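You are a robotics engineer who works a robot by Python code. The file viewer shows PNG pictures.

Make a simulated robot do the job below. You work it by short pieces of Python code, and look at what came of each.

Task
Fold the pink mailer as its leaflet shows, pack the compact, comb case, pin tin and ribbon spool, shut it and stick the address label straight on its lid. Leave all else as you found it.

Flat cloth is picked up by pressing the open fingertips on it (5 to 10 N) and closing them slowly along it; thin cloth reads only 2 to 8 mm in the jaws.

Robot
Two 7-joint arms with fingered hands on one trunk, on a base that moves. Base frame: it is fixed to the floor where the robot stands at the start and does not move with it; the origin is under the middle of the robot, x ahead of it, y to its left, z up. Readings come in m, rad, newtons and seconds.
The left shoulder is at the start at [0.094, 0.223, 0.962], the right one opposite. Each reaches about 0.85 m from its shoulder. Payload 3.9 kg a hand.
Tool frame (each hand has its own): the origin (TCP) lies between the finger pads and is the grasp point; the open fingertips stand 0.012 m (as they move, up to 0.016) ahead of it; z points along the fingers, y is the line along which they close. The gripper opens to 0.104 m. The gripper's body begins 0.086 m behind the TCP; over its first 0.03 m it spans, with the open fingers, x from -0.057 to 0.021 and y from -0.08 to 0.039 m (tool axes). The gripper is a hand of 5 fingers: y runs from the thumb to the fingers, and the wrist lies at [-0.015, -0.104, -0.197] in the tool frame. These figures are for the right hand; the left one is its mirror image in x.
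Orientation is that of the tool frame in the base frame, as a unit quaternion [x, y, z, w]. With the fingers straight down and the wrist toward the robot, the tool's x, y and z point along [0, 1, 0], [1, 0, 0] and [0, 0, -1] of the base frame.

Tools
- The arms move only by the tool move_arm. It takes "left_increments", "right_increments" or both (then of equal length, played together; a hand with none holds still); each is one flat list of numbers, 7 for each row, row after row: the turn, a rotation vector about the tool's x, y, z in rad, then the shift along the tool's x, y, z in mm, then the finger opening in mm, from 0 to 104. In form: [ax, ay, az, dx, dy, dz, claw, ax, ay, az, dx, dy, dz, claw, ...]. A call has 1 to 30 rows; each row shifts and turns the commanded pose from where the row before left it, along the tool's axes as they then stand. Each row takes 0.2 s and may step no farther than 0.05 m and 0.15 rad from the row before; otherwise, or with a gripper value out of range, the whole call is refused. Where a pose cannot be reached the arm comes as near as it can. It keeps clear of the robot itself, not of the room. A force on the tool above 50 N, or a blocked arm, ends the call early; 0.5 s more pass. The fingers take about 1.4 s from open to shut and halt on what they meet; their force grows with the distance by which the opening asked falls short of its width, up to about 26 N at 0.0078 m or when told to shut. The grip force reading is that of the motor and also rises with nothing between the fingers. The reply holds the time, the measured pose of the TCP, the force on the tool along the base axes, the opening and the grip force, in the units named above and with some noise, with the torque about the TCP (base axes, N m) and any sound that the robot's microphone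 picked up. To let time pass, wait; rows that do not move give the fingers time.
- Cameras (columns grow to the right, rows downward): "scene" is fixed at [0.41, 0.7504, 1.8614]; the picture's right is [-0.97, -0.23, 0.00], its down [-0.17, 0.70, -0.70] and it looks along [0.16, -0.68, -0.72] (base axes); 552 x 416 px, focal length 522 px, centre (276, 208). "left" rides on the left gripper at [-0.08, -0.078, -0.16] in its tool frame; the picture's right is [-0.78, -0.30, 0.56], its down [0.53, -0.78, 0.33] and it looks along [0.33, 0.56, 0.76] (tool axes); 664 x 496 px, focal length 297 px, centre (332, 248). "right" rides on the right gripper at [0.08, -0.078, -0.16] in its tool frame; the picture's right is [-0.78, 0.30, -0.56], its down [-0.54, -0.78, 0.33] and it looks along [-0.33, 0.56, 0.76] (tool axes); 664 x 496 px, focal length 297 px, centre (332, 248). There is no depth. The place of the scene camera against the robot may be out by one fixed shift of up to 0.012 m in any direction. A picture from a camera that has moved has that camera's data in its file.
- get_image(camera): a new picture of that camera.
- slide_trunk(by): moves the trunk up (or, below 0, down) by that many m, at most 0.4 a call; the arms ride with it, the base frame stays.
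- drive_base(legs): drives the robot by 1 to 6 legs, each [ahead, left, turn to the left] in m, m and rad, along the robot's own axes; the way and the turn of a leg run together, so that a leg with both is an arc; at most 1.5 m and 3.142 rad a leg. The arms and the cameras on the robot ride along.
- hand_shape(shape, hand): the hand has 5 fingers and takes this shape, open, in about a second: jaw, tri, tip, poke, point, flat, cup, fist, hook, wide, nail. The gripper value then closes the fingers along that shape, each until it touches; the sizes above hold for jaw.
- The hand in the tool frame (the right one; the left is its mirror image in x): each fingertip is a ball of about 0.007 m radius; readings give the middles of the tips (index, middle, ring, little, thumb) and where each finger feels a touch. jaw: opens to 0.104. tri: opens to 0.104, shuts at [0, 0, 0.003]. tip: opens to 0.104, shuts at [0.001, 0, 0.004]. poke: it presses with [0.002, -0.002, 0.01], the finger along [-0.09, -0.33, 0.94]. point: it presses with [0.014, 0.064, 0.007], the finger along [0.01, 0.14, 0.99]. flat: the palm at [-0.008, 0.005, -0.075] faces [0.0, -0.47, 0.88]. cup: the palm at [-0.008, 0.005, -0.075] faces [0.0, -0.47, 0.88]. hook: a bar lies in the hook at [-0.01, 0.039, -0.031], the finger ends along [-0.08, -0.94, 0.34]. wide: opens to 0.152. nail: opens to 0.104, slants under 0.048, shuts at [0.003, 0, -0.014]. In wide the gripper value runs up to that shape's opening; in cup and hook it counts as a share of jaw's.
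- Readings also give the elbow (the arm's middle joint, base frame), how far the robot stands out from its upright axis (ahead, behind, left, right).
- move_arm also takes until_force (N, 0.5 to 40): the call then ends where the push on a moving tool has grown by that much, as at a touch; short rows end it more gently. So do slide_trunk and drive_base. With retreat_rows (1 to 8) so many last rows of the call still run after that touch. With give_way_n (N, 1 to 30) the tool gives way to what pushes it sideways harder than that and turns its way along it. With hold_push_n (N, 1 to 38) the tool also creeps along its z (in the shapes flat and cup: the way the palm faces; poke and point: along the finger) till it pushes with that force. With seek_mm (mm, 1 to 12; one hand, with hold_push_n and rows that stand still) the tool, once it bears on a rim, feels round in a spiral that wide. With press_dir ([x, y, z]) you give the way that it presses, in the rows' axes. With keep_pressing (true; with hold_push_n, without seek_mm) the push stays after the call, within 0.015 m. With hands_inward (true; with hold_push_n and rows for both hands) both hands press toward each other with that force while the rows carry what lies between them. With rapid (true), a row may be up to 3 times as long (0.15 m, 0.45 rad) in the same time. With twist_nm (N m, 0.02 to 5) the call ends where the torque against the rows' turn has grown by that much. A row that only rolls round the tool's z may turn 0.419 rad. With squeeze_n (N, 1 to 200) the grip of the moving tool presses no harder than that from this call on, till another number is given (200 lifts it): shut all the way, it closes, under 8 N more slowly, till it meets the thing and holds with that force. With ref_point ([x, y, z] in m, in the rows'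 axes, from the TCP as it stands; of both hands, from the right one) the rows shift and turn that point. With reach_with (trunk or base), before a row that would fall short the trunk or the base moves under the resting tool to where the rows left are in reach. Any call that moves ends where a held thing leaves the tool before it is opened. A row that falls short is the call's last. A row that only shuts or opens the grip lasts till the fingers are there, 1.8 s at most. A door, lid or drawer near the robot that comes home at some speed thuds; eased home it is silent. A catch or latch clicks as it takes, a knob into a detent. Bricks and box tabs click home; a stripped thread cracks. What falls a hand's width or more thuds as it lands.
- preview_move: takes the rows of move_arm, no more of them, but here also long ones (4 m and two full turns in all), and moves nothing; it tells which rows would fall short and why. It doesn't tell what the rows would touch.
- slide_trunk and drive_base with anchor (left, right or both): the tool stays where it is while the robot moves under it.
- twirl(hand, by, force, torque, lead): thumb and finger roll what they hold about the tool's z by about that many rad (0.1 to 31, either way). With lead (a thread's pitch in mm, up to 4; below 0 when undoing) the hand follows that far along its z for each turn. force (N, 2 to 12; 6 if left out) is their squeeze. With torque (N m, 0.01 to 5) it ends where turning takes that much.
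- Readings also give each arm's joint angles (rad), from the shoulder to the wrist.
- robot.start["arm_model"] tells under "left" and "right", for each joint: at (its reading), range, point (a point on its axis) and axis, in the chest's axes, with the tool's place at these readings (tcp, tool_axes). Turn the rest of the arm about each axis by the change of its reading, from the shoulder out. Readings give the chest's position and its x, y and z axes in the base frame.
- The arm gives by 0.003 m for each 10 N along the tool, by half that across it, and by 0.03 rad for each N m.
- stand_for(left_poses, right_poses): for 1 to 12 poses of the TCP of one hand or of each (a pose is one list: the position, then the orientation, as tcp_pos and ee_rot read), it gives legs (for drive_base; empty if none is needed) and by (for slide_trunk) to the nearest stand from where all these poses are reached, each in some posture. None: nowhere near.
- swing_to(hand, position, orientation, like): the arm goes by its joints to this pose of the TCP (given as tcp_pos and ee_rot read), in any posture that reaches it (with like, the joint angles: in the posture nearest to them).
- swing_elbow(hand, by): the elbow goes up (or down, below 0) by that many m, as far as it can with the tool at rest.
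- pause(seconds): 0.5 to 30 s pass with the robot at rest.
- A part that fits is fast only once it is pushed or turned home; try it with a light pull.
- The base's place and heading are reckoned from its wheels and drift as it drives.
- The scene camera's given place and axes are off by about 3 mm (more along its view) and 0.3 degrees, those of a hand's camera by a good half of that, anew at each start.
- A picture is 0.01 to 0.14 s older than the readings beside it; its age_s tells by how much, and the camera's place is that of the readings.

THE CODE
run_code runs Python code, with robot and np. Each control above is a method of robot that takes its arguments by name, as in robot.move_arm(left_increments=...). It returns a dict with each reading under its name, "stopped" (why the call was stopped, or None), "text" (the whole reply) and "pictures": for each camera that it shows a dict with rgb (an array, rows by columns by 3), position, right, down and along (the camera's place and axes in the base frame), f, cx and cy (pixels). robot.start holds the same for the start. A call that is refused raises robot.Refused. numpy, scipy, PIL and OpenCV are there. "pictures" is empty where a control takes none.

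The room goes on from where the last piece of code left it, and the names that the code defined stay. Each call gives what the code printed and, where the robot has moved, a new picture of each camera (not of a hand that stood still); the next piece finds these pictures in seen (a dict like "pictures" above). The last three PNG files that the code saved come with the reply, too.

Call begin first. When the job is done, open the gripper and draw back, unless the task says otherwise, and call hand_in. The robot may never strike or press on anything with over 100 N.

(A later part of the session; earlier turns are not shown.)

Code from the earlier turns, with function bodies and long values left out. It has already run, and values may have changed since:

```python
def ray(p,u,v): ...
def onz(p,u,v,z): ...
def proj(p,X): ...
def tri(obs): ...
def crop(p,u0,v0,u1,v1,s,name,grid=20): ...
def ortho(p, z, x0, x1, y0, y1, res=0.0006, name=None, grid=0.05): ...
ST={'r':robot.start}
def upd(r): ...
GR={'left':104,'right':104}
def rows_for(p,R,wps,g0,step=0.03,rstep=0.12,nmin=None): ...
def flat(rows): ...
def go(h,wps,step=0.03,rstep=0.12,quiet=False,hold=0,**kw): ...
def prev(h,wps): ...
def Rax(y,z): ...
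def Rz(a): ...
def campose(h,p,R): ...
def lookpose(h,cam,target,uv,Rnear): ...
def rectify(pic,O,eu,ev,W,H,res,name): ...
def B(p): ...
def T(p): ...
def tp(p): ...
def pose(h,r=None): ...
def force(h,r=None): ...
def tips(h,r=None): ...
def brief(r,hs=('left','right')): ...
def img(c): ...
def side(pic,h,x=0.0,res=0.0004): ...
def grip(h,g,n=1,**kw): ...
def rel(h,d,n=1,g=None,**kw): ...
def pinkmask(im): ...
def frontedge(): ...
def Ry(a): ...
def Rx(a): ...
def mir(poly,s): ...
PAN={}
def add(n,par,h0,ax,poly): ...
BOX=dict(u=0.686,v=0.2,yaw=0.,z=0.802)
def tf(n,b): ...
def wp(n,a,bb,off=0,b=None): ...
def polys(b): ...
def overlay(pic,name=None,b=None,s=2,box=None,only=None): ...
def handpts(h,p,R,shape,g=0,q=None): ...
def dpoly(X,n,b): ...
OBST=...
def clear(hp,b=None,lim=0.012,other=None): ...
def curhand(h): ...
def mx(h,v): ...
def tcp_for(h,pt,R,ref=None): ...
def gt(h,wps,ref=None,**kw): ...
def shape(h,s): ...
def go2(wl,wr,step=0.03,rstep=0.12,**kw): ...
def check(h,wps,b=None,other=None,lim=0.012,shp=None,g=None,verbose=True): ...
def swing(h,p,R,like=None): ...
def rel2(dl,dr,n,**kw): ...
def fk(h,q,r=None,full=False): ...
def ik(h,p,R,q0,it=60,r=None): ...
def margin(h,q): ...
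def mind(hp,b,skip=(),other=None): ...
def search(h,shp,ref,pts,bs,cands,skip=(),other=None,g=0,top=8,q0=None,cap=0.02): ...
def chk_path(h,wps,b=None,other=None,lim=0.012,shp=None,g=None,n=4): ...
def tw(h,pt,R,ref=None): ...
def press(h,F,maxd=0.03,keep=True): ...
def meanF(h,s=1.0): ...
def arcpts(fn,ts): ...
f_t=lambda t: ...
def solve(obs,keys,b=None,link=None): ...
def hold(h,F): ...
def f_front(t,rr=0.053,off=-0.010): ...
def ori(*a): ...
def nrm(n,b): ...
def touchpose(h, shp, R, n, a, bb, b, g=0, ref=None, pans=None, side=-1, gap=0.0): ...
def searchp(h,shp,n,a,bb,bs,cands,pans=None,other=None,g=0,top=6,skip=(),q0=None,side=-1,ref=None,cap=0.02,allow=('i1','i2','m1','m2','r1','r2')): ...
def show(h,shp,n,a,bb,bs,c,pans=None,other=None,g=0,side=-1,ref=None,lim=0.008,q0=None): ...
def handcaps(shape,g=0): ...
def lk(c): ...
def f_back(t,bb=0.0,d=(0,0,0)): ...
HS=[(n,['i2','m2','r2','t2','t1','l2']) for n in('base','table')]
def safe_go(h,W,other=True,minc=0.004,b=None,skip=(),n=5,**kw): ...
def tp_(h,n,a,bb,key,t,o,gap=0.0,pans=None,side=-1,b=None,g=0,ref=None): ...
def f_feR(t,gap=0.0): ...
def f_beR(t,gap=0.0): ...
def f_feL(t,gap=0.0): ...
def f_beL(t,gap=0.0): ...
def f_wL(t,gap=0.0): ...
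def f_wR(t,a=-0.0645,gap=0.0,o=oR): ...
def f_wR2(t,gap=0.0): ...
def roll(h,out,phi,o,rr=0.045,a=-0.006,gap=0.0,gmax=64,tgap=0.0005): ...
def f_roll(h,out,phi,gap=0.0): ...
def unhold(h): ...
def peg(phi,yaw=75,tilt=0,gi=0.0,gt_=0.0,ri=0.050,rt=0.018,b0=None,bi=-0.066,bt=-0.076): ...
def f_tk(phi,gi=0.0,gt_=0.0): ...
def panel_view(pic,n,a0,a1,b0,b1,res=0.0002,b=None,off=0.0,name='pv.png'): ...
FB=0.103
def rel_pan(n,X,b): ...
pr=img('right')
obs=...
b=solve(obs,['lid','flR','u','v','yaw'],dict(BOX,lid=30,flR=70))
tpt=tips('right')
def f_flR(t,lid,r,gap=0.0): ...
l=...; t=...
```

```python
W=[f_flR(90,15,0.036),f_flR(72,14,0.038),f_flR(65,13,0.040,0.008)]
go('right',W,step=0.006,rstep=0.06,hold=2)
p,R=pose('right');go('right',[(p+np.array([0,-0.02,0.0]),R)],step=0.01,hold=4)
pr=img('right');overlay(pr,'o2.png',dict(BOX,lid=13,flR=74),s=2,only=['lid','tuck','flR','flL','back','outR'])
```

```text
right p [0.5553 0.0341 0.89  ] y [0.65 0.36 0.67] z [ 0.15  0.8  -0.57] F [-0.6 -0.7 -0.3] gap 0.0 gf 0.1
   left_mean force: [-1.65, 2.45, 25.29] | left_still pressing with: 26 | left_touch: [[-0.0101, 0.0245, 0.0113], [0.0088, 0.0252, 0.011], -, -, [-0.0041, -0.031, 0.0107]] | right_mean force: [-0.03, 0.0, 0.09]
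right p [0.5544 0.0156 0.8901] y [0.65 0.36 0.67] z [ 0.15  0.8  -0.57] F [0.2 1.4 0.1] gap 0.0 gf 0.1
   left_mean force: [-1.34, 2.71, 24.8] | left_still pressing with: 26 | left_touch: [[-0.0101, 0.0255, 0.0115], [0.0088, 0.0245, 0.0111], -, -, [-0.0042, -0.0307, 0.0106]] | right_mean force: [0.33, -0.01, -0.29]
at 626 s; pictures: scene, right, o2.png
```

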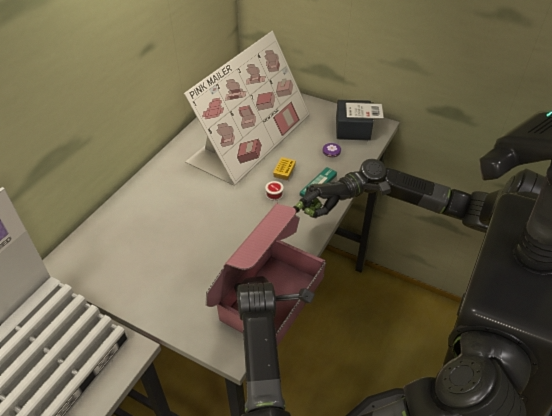

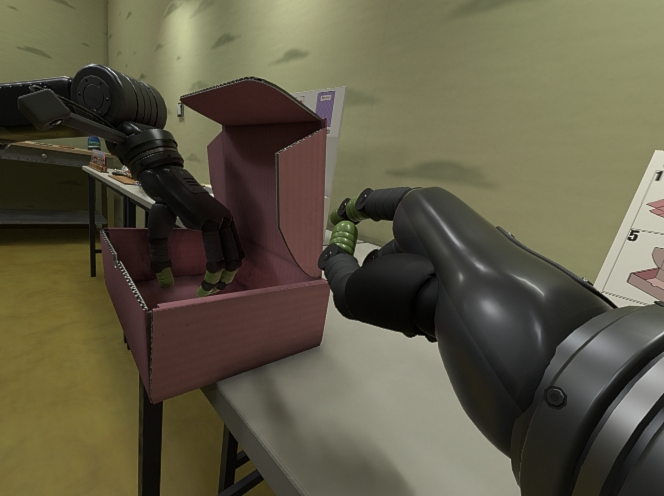

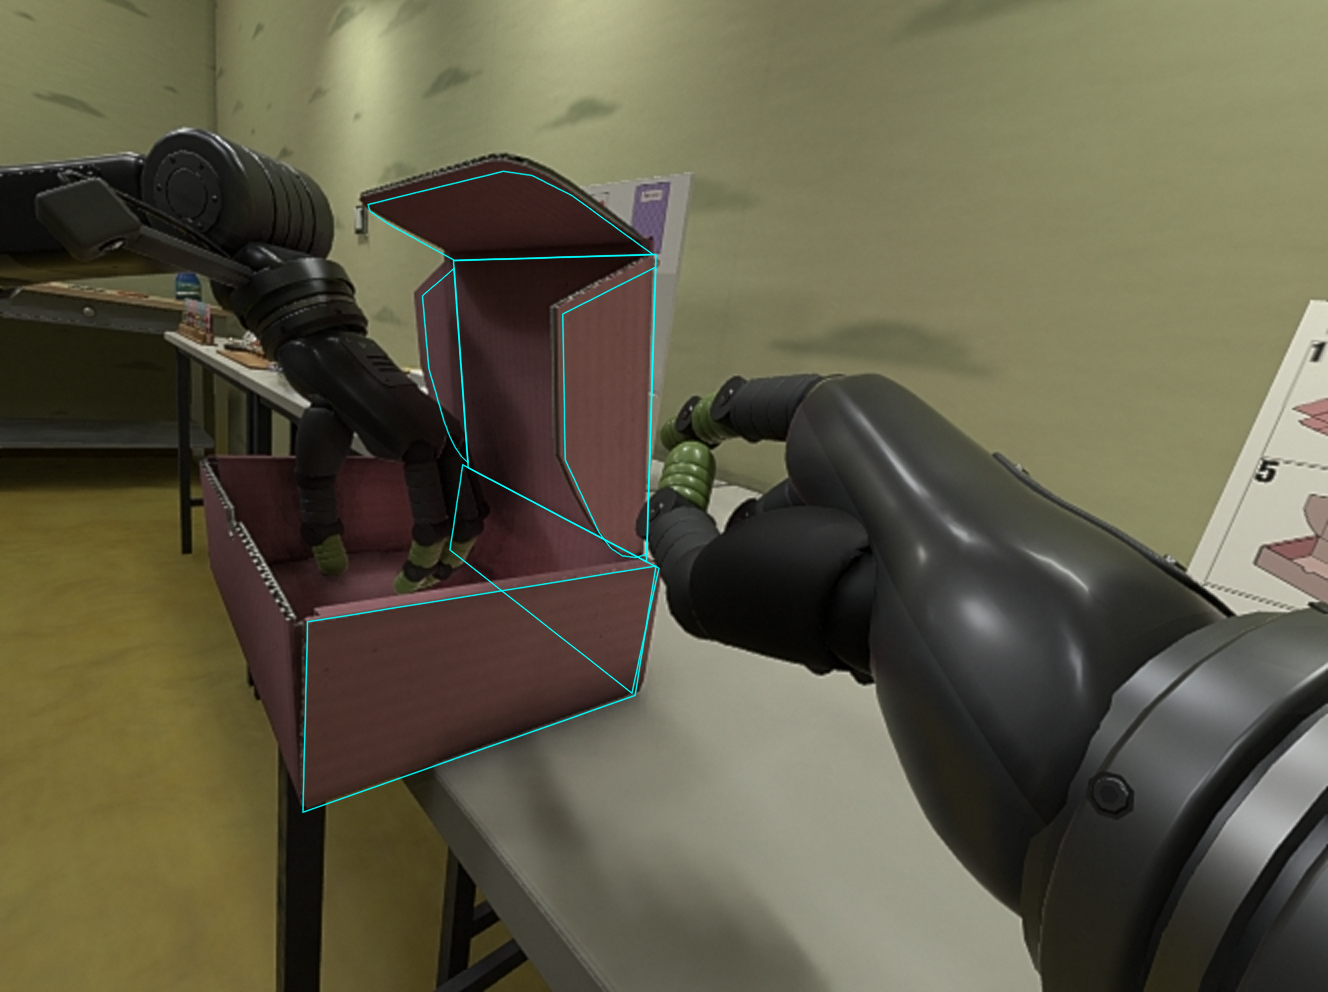

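```python
dL=0.004
PAN['lid']['poly'][2:,0]+=dL;PAN['tuck']['poly'][:,0]+=dL;PAN['tuck']['h0'][0]+=dL
for n in ('flR','flL'): PAN[n]['poly'][-2:,0]+=0.003
BOX.update(lid=13,flR=76,flL=0,tuck=65)
overlay(pr,'o2.png',BOX,s=2,only=['lid','tuck','flR','flL','back','outR','front'])
p,R=pose('left');print(p,ST['r']['left_joint angles'])
for d in ([0,0,0.012],[0,0,0.03],[-0.005,0,0.05],[-0.015,0,0.075],[-0.04,0,0.085],[-0.08,0,0.09]):
    print(d,mind(handpts('left',p+d,R,'jaw',40),BOX,[('base',['i2','m2','r2','t2','l2'])]))
print(OBST,HS)
```

```text
[0.5579 0.2494 0.8142] [0.929, 0.586, -1.056, 1.768, 1.005, -1.096, 0.026]
[0, 0, 0.012] (np.float64(0.009685980689819235), 'lid/l0')
[0, 0, 0.03] (np.float64(0.006870160319095079), 'lid/l0')
[-0.005, 0, 0.05] (np.float64(0.006913525599317162), 'tuck/wrist')
[-0.015, 0, 0.075] (np.float64(0.005440129026132688), 'tuck/wrist')
[-0.04, 0, 0.085] (np.float64(0.013377738408818677), 'tuck/palm')
[-0.08, 0, 0.09] (np.float64(0.02290897876699035), 'front/i2')
{'table': ([0.512, -0.7, 0.77], [1.15, 0.413, 0.798]), 'table2': ([0.72, 0.425, 0.77], [1.2, 1.5, 0.798]), 'rack': ([0.79, 0.455, 0.8], [1.15, 1.0, 0.93]), 'sign': ([1.0, 0.46, 0.8], [1.15, 1.0, 1.25]), 'leaflet': ([0.8, -0.56, 0.8], [1.05, -0.1, 1.08]), 'spool': ([0.69, -0.147, 0.8], [0.745, -0.092, 0.84]), 'comb': ([0.59, -0.29, 0.8], [0.66, -0.135, 0.825]), 'tin': ([0.7, -0.27, 0.8], [0.77, -0.18, 0.83])} [('base', ['i2', 'm2', 'r2', 't2', 't1', 'l2']), ('table', ['i2', 'm2', 'r2', 't2', 't1', 'l2'])]
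at 626 s; pictures: o2.png
```

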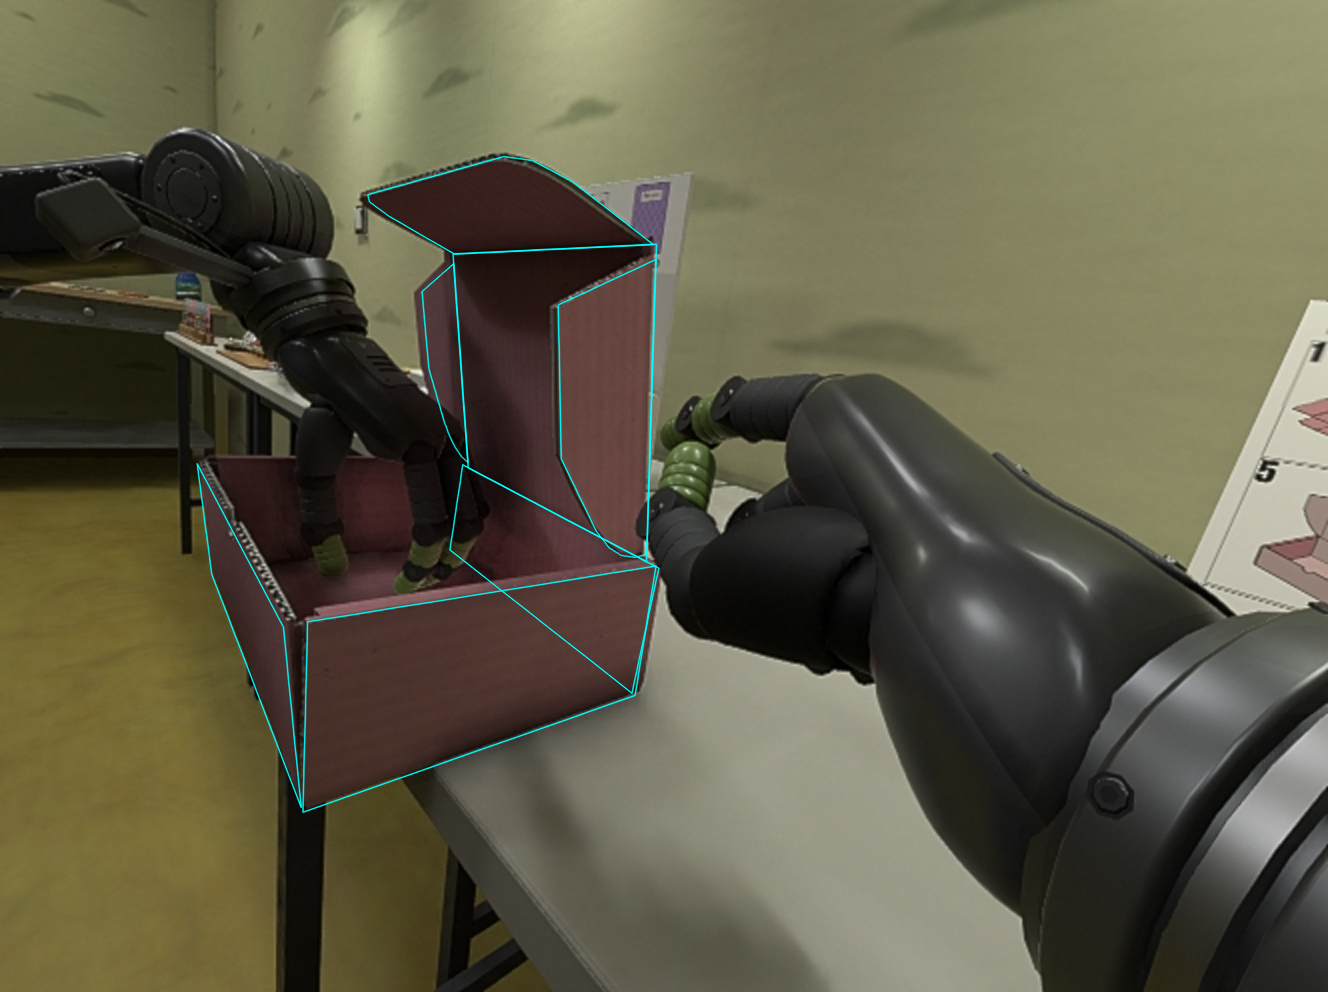

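```python
BOX['front']=87
unhold('left')
p,R=pose('left');print(p)
W=[(p+np.array([-0.006,0,0.025]),R),(p+np.array([-0.022,0,0.052]),R),(p+np.array([-0.045,0,0.068]),R),(p+np.array([-0.10,0.03,0.08]),R)]
safe_go('left',W,step=0.012,minc=0.003,hold=1)
shape('left','point')
def f_push(h,du=0.0,gap=0.0,b=None):
    s=1 if h=='left' else -1
    bb=dict(b or BOX);bb['u']+=du
    return tp_(h,'front',-0.074-0.030,s*0.088,'front',bb['front'],(-s*35,45,-s*20),gap,b=bb)
for h in ('left','right'):
    p,R=f_push(h,0,0.012);q,e=ik(h,p,R,ST['r'][h+'_joint angles'],it=100)
    print(h,p,e,margin(h,q),q.round(2),mind(handpts(h,p,R,'point',0,q),BOX,[('front',['i2'])]))
    p,R=f_push(h,0.065);q,e=ik(h,p,R,q,it=100)
    print(h,p,e,margin(h,q),q.round(2),mind(handpts(h,p,R,'point',0,q),dict(BOX,u=BOX['u']+0.065),[('front',['i2'])]))
```

```text
[0.5595 0.25   0.8228]
left p [0.4587 0.2785 0.9014] y [ 0.57 -0.82  0.  ] z [-0. -0. -1.] F [ 0.5 -0.6  0. ] gap 0.0406 gf 0.0
left [0.4226 0.309  0.7829] 6.159448420325574e-06 0.31343755293905406 [-0.47  0.49 -0.35  2.2  -0.72 -0.2   1.19] (np.float64(0.02059273232853406), 'front/i1')
left [0.4996 0.3083 0.7836] 0.00037552344104409106 0.45145284443351885 [-0.16  0.57 -0.48  2.06 -0.58 -0.3   1.22] (np.float64(0.007317370255458283), 'table/l1')
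right [0.4122 0.0953 0.7829] 9.20505831343632e-06 0.30596046171114955 [-0.57  0.18 -0.17  2.21  0.86 -0.22 -0.59] (np.float64(0.019781644580191018), 'front/i1')
right [0.4892 0.0946 0.7836] 0.0004794496224957153 0.4381091078563597 [-0.33  0.06 -0.1   2.08  0.82 -0.4  -0.56] (np.float64(0.007781644580190917), 'front/i1')
at 635 s; pictures: scene, left
```

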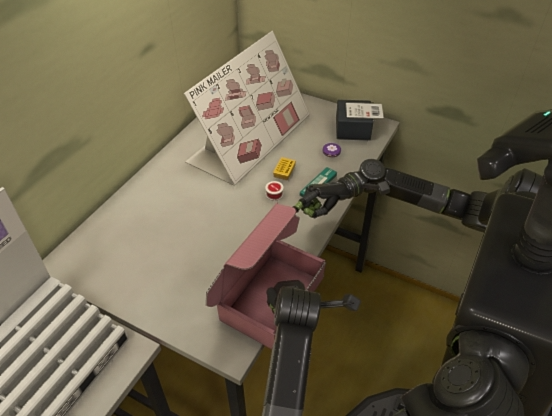

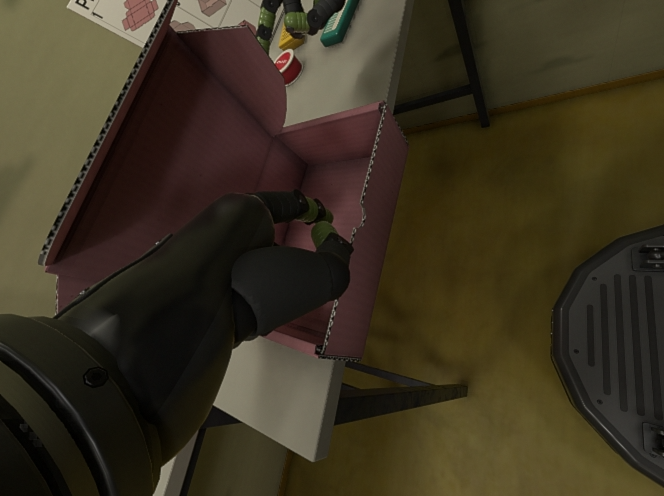

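```python
bs=[BOX,dict(BOX,u=BOX['u']+0.07)]
for h,s in (('left',1),('right',-1)):
    c=[((-s*y,p,-s*r),)*2 for y in (20,35,50) for p in (15,25,35) for r in (-30,0,30)]
    res=searchp(h,'point','front',-0.074-0.038,s*0.088,bs,c,top=4,cap=0.03)
```

```text
((-35, 35, 30), (-35, 35, 30)) 0.4 15 feL/i1@0 i2 i2 [ 1.19  1.12 -1.77  1.9   1.    0.12 -0.17]
((-35, 35, 0), (-35, 35, 0)) 0.25 16 feL/i1@0 i2 i2 [ 0.17  0.93 -0.72  2.1  -0.02 -0.33  0.8 ]
((-20, 35, 30), (-20, 35, 30)) 0.24 16 inL/i2@0 i2 i2 [ 0.38  1.03 -0.88  2.09  0.14 -0.32  0.47]
((-50, 35, 0), (-50, 35, 0)) 0.39 13 feL/i1@0 i2 i2 [ 0.69  1.1  -1.25  1.93  0.75  0.03  0.24]
((35, 35, -30), (35, 35, -30)) 0.37 13 feR/i1@1 i2 i2 [ 0.15  0.71 -0.34  1.93  1.41 -0.68 -1.08]
((20, 35, -30), (20, 35, -30)) 0.21 16 inR/i2@0 i2 i2 [-0.01  0.62 -0.3   2.12  0.8  -0.59 -0.55]
((35, 35, 0), (35, 35, 0)) 0.23 15 feR/i1@0 i2 i2 [-0.12  0.48 -0.23  2.12  0.75 -0.56 -0.33]
((20, 35, 0), (20, 35, 0)) 0.16 16 inR/i2@0 i2 i2 [-0.27  0.11 -0.16  2.21  0.29 -0.64 -0.24]
at 635 s; pictures: none, as the robot has not moved
```

```python
def f_push(h,gap=0.0,b=None):
    s=1 if h=='left' else -1
    bb=dict(b or BOX)
    return tp_(h,'front',-0.074-0.038,s*0.088,'front',bb['front'],(-s*35,35,s*15),gap,b=bb)
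pl,Rl=f_push('left',0.012);pr_,Rr=f_push('right',0.012)
p,R=pose('right')
safe_go('right',[(p+np.array([-0.03,-0.02,0.01]),R),(pr_+np.array([-0.01,-0.06,0.07]),Rr),(pr_,Rr)],step=0.025,minc=0.004)
safe_go('left',[(pl+np.array([-0.015,0.01,0.07]),Rl),(pl,Rl)],step=0.025,minc=0.004,hold=1)
print(ST['r']['left_joint angles'],ST['r']['right_joint angles'])
overlay(img('left'),'o2.png',BOX,s=2,only=['lid','tuck','flR','flL','back','outL','front'])
```

```text
right p [0.4335 0.0604 0.804 ] y [0.5  0.67 0.55] z [ 0.47  0.33 -0.82] F [-0.1 -0.1 -0.5] gap 0.0 gf 0.1
left p [0.4434 0.3453 0.8036] y [ 0.5  -0.67  0.55] z [ 0.47 -0.33 -0.82] F [-0.2 -0.   0.5] gap 0.0 gf 0.0
[-0.021, 1.114, -0.646, 2.224, 0.005, -0.157, 0.616] [-0.307, 0.688, -0.195, 2.253, 1.04, -0.476, -0.689]
at 641 s; pictures: scene, right, left, o2.png
```

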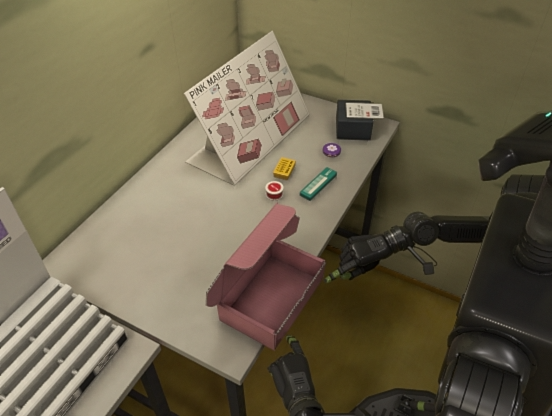

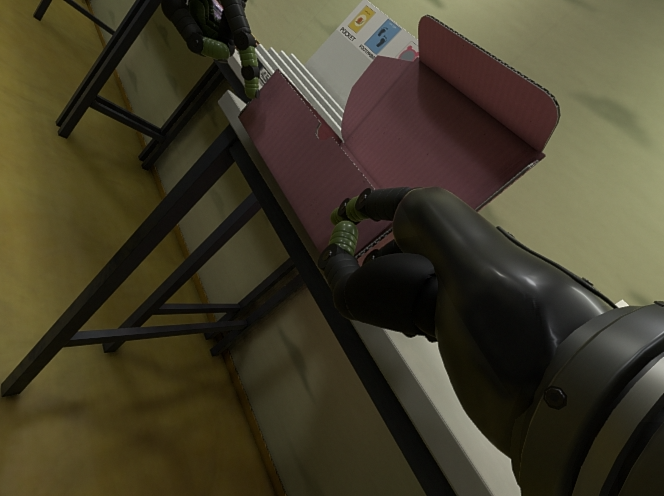

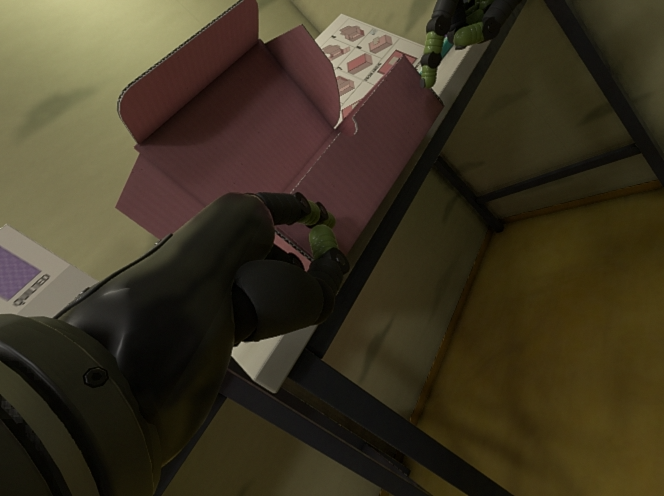

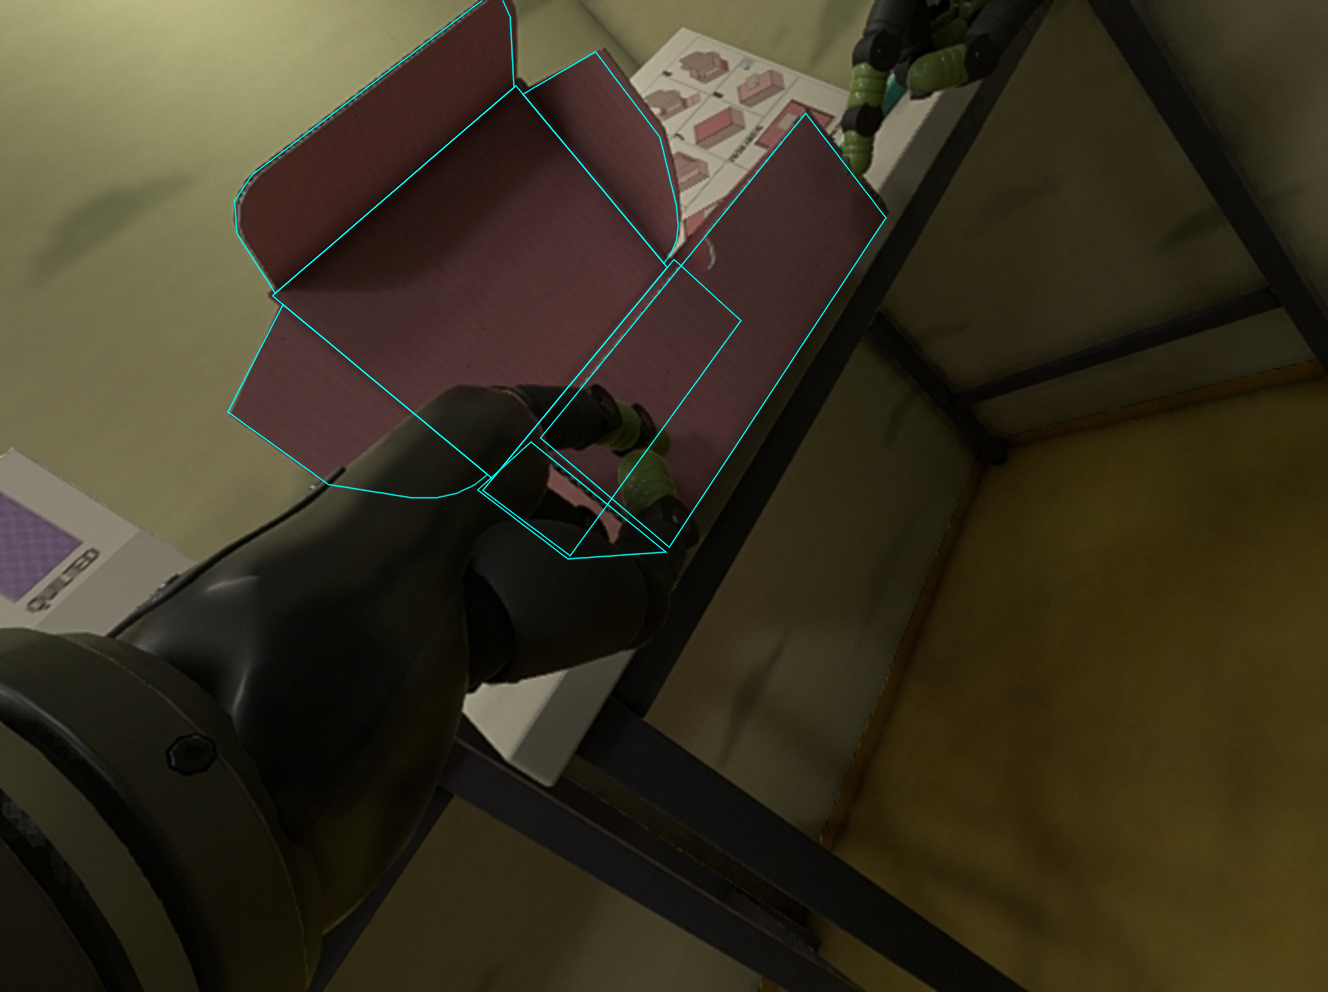

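```python
b1=dict(BOX,u=BOX['u']+0.012,yaw=0);b2=dict(BOX,u=0.617,yaw=0)
wl=[f_push('left',0,BOX),f_push('left',0,b1),f_push('left',0,b2)];wr=[f_push('right',0,BOX),f_push('right',0,b1),f_push('right',0,b2)]
for h,w in (('left',wl),('right',wr)): print(mind(handpts(h,*w[-1],'point',0),b2,[('front',['i2'])]))
r=go2(wl,wr,step=0.004,until_force=6)
BOX.update(u=0.617,yaw=0)
go2([f_push('left',0.03)],[f_push('right',0.03)],step=0.012)
pl=img('left');pr=img('right')
overlay(pl,'o1.png',BOX,s=2,only=['lid','tuck','flR','flL','back','outL','front'])
overlay(pr,'o2.png',BOX,s=2,only=['lid','tuck','flR','flL','back','outR','front'])
```

```text
(np.float64(0.006247632045729895), 'front/i1')
(np.float64(0.006247632045729895), 'front/i1')
left p [0.51   0.3364 0.8069] y [ 0.5  -0.67  0.55] z [ 0.47 -0.33 -0.82] F [-0.7 -0.1  0.8] gap 0.0 gf 0.1
right p [0.5104 0.0555 0.8053] y [0.5  0.67 0.55] z [ 0.47  0.33 -0.82] F [-0.4 -0.2 -0.4] gap 0.0959 gf 0.0
left p [0.4798 0.3364 0.8022] y [ 0.5  -0.67  0.55] z [ 0.47 -0.33 -0.82] F [ 1.3  0.6 -0.4] gap 0.0 gf 0.1
right p [0.4796 0.0551 0.8022] y [0.5  0.67 0.55] z [ 0.47  0.33 -0.82] F [-0.5  0.1  0.2] gap 0.0959 gf 0.1
at 647 s; pictures: scene, right, left, o1.png, o2.png
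```

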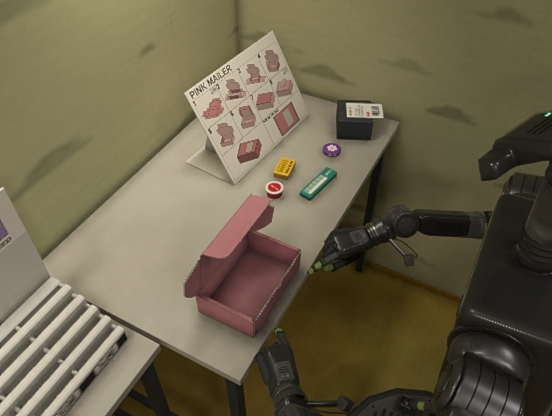

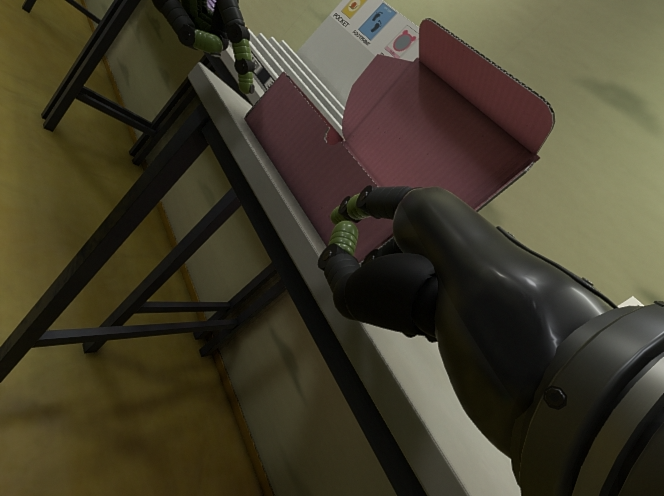

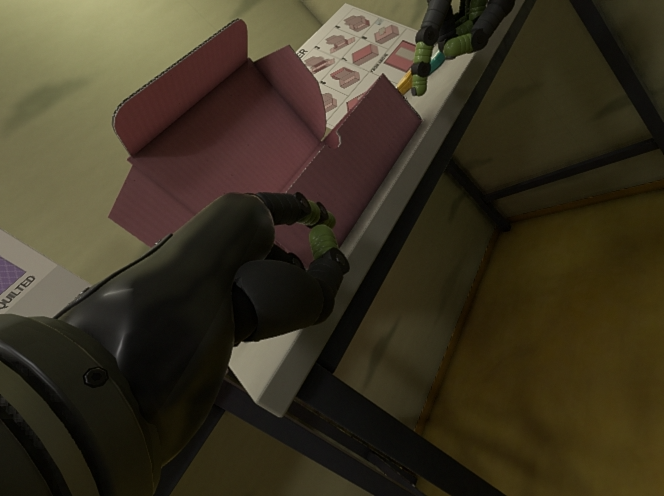

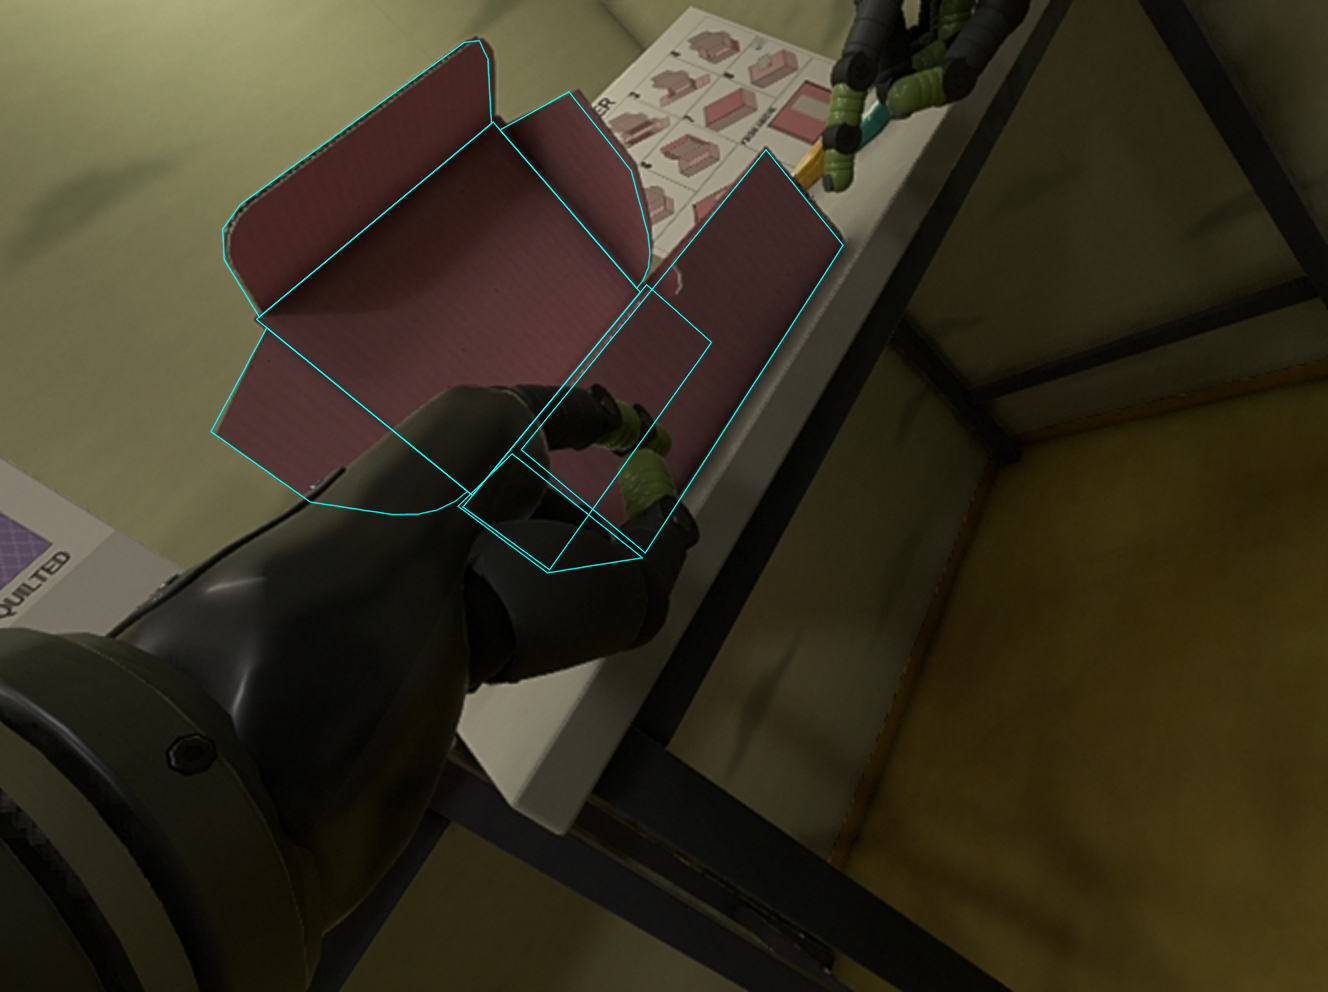

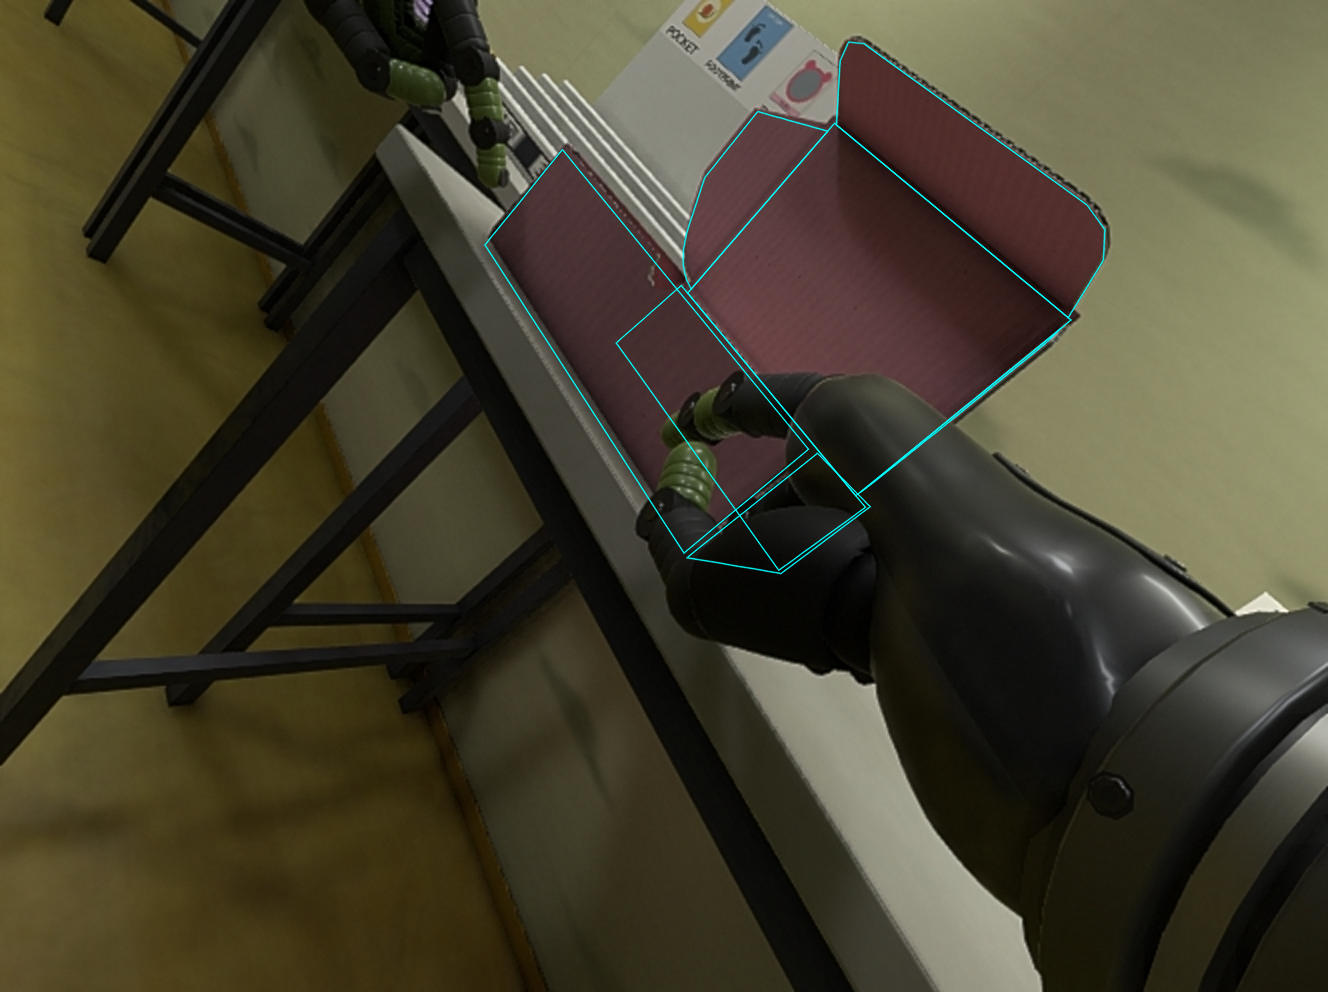

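```python
BOX.update(v=0.196,lid=12)
print(GR)
qn=[1.1,0.7,-1.0,1.8,1.2,-1.1,0]
for yaw in (55,45,35):
  for a,bb in ((-0.006,-0.046),(-0.006,-0.03),(0.0,-0.03),(-0.006,-0.015)):
    R=ori(yaw,0);p=wp('base',a,bb,0.012);q,e=ik('right',p,R,qn,it=100)
    hp=handpts('right',p,R,'jaw',40,q)
    ls=[l for l in range(10,40) if mind(hp,dict(BOX,lid=l),HS)[0]<0]
    print(yaw,a,bb,round(e,4),round(margin('right',q),2),mind(hp,BOX,HS),'anvil at',ls[:1],mind(hp,dict(BOX,lid=ls[0]),HS)[1] if ls else '')
```

```text
{'left': 0.0, 'right': 0.0}
55 -0.006 -0.046 0.0005 0.9 (np.float64(-0.0005929811351933975), 'flR/wrist') anvil at [12] flR/wrist
55 -0.006 -0.03 0.0 0.86 (np.float64(-0.0005201675591004762), 'flR/wrist') anvil at [12] flR/wrist
55 0.0 -0.03 0.0 0.85 (np.float64(-0.004329976109294149), 'flR/wrist') anvil at [10] flR/wrist
55 -0.006 -0.015 0.0 0.82 (np.float64(-0.005712743860320044), 'flR/wrist') anvil at [10] flR/wrist
45 -0.006 -0.046 0.0 0.9 (np.float64(0.010066241131841597), 'flR/wrist') anvil at [19] flR/wrist
45 -0.006 -0.03 0.0 0.86 (np.float64(0.011895717752000455), 'flR/wrist') anvil at [21] tuck/wrist
45 0.0 -0.03 0.0 0.85 (np.float64(0.0069191831541592155), 'flR/wrist') anvil at [19] tuck/wrist
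45 -0.006 -0.015 0.0 0.82 (np.float64(0.009305528505065448), 'flR/wrist') anvil at [17] tuck/wrist
35 -0.006 -0.046 0.0 0.88 (np.float64(0.014596956610348282), 'back/l0') anvil at [25] flR/wrist
35 -0.006 -0.03 0.0001 0.85 (np.float64(0.014596956610348282), 'back/l0') anvil at [24] tuck/wrist
35 0.0 -0.03 0.0001 0.84 (np.float64(0.008611572308789334), 'back/l0') anvil at [22] tuck/wrist
35 -0.006 -0.015 0.0001 0.81 (np.float64(0.014596956610348282), 'back/l0') anvil at [21] tuck/wrist
at 647 s; pictures: none, as the robot has not moved
```

```python
Rh=ori(35,0);ph=wp('base',-0.006,-0.032,0.012)
p,R=pose('right')
safe_go('right',[(p+np.array([-0.02,0,0.06]),R),(ph+np.array([-0.13,-0.04,0.10]),Rh)],step=0.025)
shape('right','jaw');grip('right',40,5)
pl,Rl=pose('left')
safe_go('left',[(pl+np.array([-0.02,0.05,0.07]),Rl)],step=0.025)
W=[(ph+np.array([-0.05,0,0.085]),Rh),(ph+np.array([-0.022,0,0.07]),Rh),(ph+np.array([-0.008,0,0.045]),Rh),(ph+np.array([0,0,0.012]),Rh)]
safe_go('right',W,step=0.015,minc=0.004,skip=HS)
press('right',26)
print(ST['r']['right_joint angles'])
```

```text
right p [0.4816 0.1235 0.9132] y [ 0.81  0.58 -0.  ] z [-0.01  0.   -1.  ] F [ 0.7  0.1 -0.3] gap 0.0959 gf 0.0
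left p [0.4608 0.3864 0.8702] y [ 0.5  -0.67  0.55] z [ 0.47 -0.33 -0.82] F [0.5 0.1 0.3] gap 0.0 gf 0.0
right p [0.6109 0.1645 0.8263] y [ 0.82  0.57 -0.  ] z [-0.  0. -1.] F [-0.3  0.2 -0.6] gap 0.0401 gf 0.0
right p [0.6115 0.1635 0.8148] y [0.82 0.57 0.01] z [ 0.    0.01 -1.  ] F [-0.4 -1.9 26. ] gap 0.0409 gf 1.6
   left_mean force: [-0.13, -0.15, -0.07] | right_mean force: [-1.42, -1.32, 21.37] | right_still pressing with: 26 | right_touch: [[0.0084, 0.0268, 0.0122], -, -, -, [0.0031, -0.0335, 0.0111]]
[0.717, 0.227, -0.656, 1.623, 0.536, -1.351, 0.11]
at 663 s; pictures: scene, right, left
```

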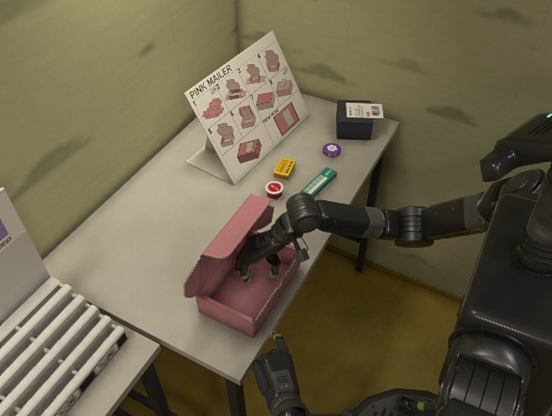

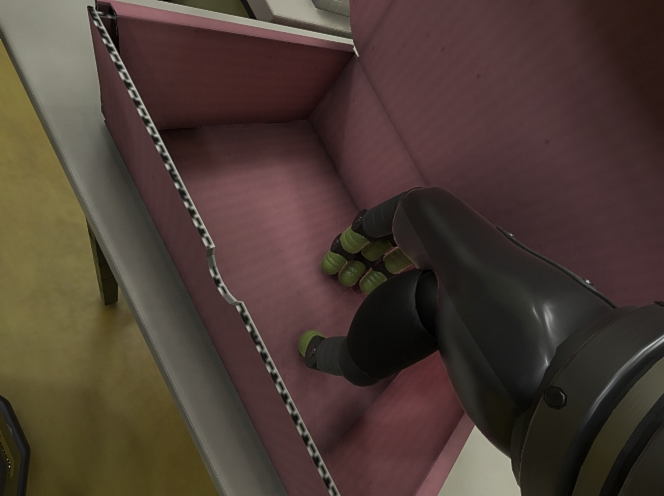

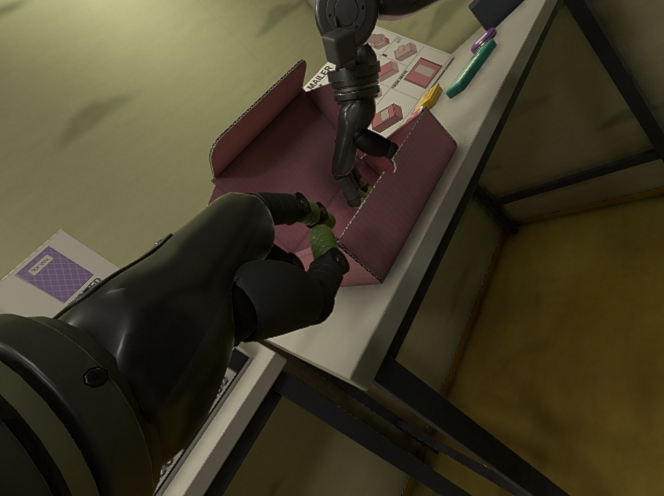

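```python
def f_flL(t,lid,r,gap=0.0): return tp_('left','flL',0.219,FB+r,'flL',t,(-np.interp(t,[0,45,110],[92,85,65]),55,-35),gap,b=dict(BOX,lid=lid))
SCH=[(0,12,0.050),(10,19,0.050),(22,23,0.050),(35,24,0.049),(50,24,0.048),(65,24,0.046),(80,22,0.044),(95,19,0.042),(107,15,0.041)]
q=np.array([0.3,0.6,-0.3,1.8,1.9,-0.56,-0.66])
for t,l,r_ in [(0,12,0.05)]+SCH:
    p,R=f_flL(t,l,r_);q,e=ik('left',p,R,q,it=80);print(t,p.round(3),round(e,4),round(margin('left',q),2),q.round(2),mind(handpts('left',p,R,'point',0,q),dict(BOX,lid=l,flL=t),[('flL',['i1','i2'])],curhand('right')))
p0,R0=f_flL(0,12,0.05,0.010)
p,R=pose('left')
W=[(p+np.array([0.04,0.06,0.04]),ori(-60,45,-10)),(p0+np.array([-0.06,0.08,0.02]),R0),(p0+np.array([-0.002,0.05,0.0]),R0),(p0,R0)]
prev('left',W)
```

```text
0 [0.668 0.385 0.896] 0.0 0.5 [ 0.84  0.49 -0.36  0.85  2.11 -1.32 -1.07] (np.float64(0.018992957271267694), 'flL/i0')
0 [0.668 0.385 0.896] 0.0 0.5 [ 0.84  0.49 -0.36  0.85  2.11 -1.32 -1.07] (np.float64(0.018992957271267694), 'flL/i0')
10 [0.649 0.385 0.893] 0.0 0.67 [ 0.73  0.53 -0.34  1.02  2.12 -1.25 -1.02] (np.float64(0.020746494494914263), 'flL/t2')
22 [0.633 0.383 0.888] 0.0 0.74 [ 0.64  0.57 -0.31  1.15  2.12 -1.17 -0.99] (np.float64(0.02183659161148688), 'flL/t2')
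35 [0.621 0.377 0.883] 0.0 0.75 [ 0.56  0.58 -0.3   1.26  2.11 -1.1  -0.96] (np.float64(0.022565240670011342), 'flL/t2')
50 [0.61  0.368 0.88 ] 0.0 0.77 [ 0.47  0.6  -0.28  1.38  2.09 -0.99 -0.92] (np.float64(0.024043067181552684), 'flL/t2')
65 [0.601 0.355 0.878] 0.0 0.82 [ 0.39  0.61 -0.28  1.51  2.04 -0.84 -0.87] (np.float64(0.024946535171072245), 'flL/t2')
80 [0.597 0.341 0.879] 0.0 0.89 [ 0.33  0.62 -0.29  1.62  1.97 -0.69 -0.79] (np.float64(0.026708529713249086), 'flL/t2')
95 [0.598 0.327 0.882] 0.0001 0.8 [ 0.31  0.63 -0.34  1.71  1.87 -0.53 -0.68] (np.float64(0.02928925036175338), 'flL/t2')
107 [0.602 0.316 0.886] 0.0002 0.75 [ 0.32  0.65 -0.42  1.76  1.75 -0.4  -0.54] (np.float64(0.03200917193155092), 'flL/t2')
every row is in reach
left fingertips at the last pose, as now bent (base frame): [[0.768, 0.165, 0.944], [0.773, 0.254, 0.919], [0.786, 0.262, 0.914], [0.798, 0.266, 0.91], [0.758, 0.205, 0.941]]
at 663 s; pictures: scene
```

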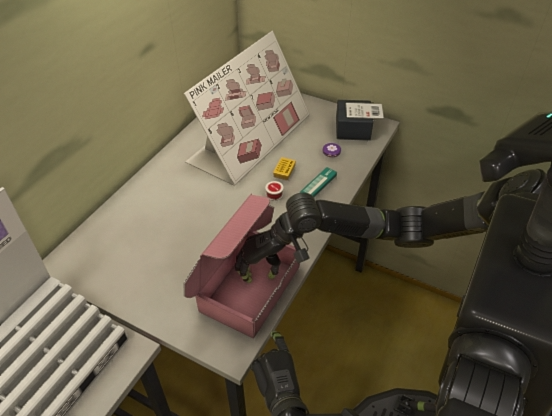

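```python
safe_go('left',W,step=0.02,hold=2)
print(ST['r']['left_joint angles'])
overlay(img('left'),'o2.png',BOX,s=2,only=['lid','tuck','flR','flL','back','outL'])
```

```text
left p [0.6791 0.3865 0.8972] y [ 0.56 -0.49  0.67] z [-0.03 -0.82 -0.58] F [-0.6 -0.7  0.6] gap 0.0 gf 0.1
   left_mean force: [-0.03, -0.23, 0.12] | right_mean force: [-2.65, -0.58, 26.27] | right_still pressing with: 26 | right_touch: [[0.0103, 0.0265, 0.0127], -, -, -, [0.0049, -0.0332, 0.0121]]
[1.04, 0.641, -0.998, 0.78, -0.445, 1.192, 1.873]
at 669 s; pictures: scene, left, o2.png
```

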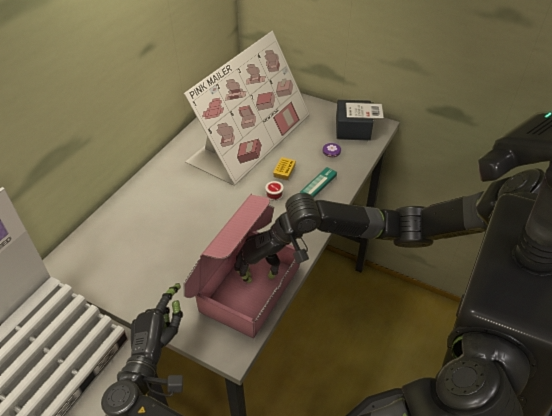

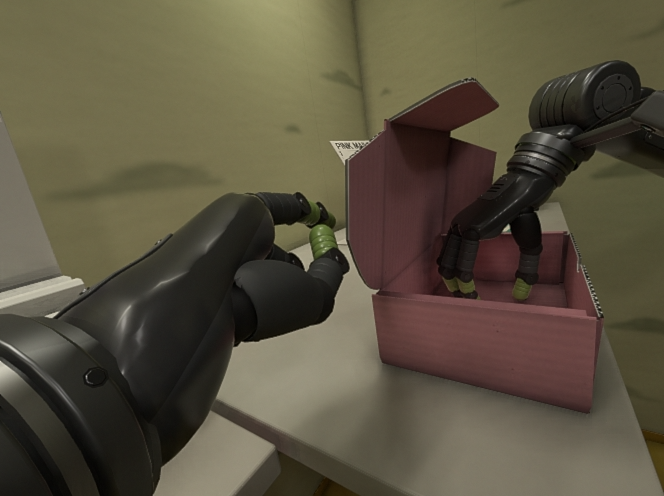

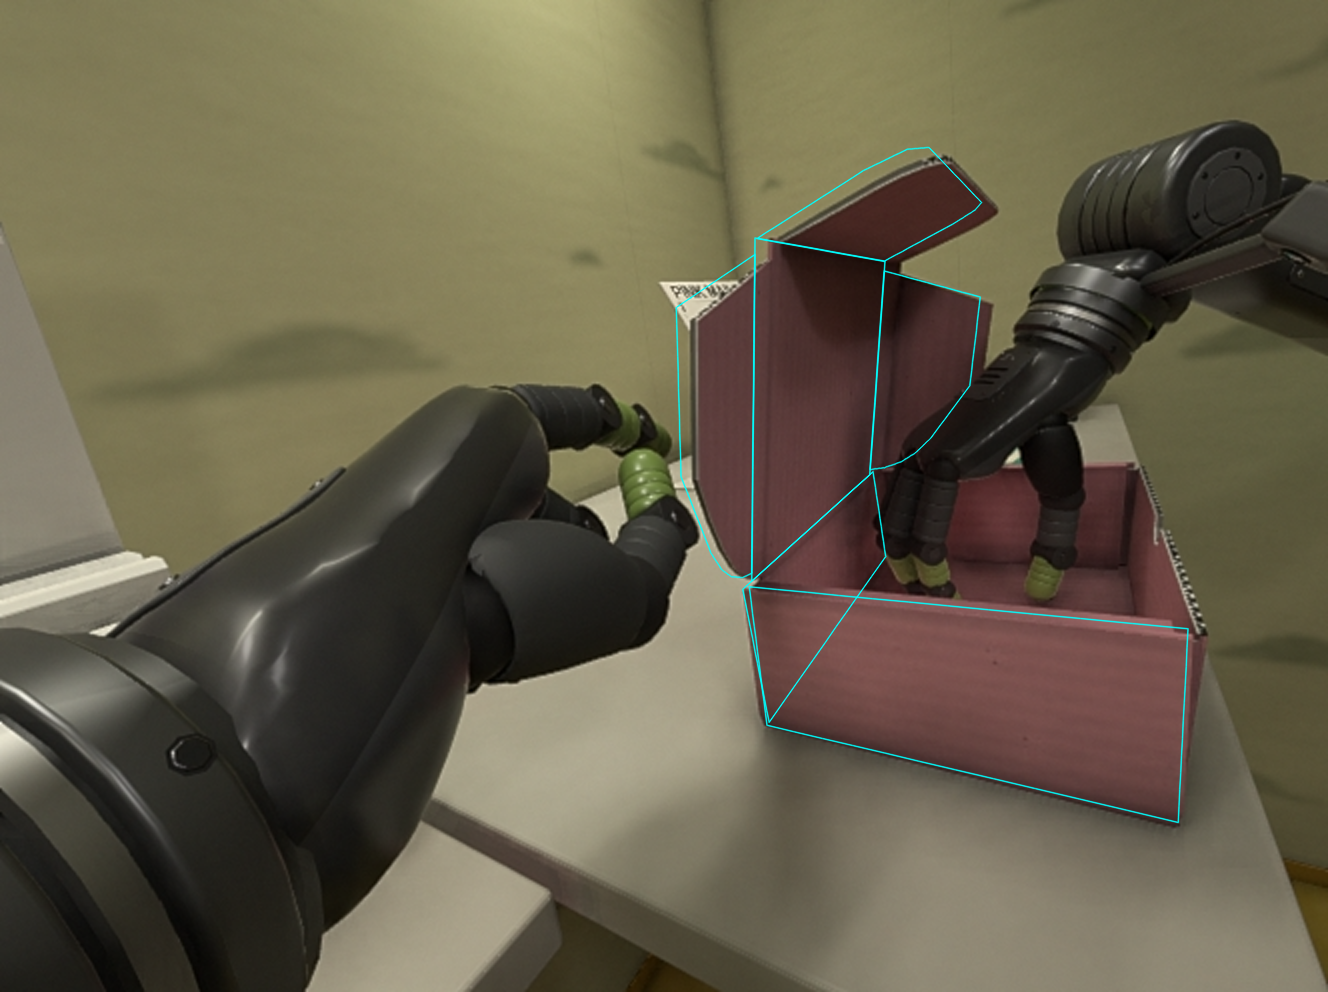

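```python
BOX.update(v=0.195,lid=15)
SCH=[(0,15,0.050),(10,21,0.050),(22,24,0.050),(35,25,0.049),(50,25,0.048),(65,25,0.046),(80,23,0.044),(95,20,0.042),(107,16,0.041)]
W=[f_flL(*s) for s in SCH]
q=np.array(ST['r']['left_joint angles'])
for w in W:
    q,e=ik('left',*w,q,it=80)
print(q.round(2),e,margin('left',q))
for s,w in list(zip(SCH,W))[:5]:
    go('left',[w],step=0.004,rstep=0.05,hold=2,quiet=True);print(s,force('left').round(1),force('right').round(1),ST['r']['left_touch'][0])
    if np.linalg.norm(force('left'))>7.5: break
overlay(img('left'),'o2.png',dict(BOX,lid=s[1],flL=s[0]),s=2,only=['lid','tuck','flR','flL','back','outL'])
```

```text
[ 0.55  0.89 -0.85  1.77 -0.35  0.13  1.78] 4.554303078073143e-06 0.7435916981264561
Traceback (most recent call last):
  File "code116", line 9, in <module>
    go('left',[w],step=0.004,rstep=0.05,hold=2,quiet=True);print(s,force('left').round(1),force('right').round(1),ST['r']['left_touch'][0])
                                                                                                                  ~~~~~~~^^^^^^^^^^^^^^
KeyError: 'left_touch'
at 670 s; pictures: scene, left
```

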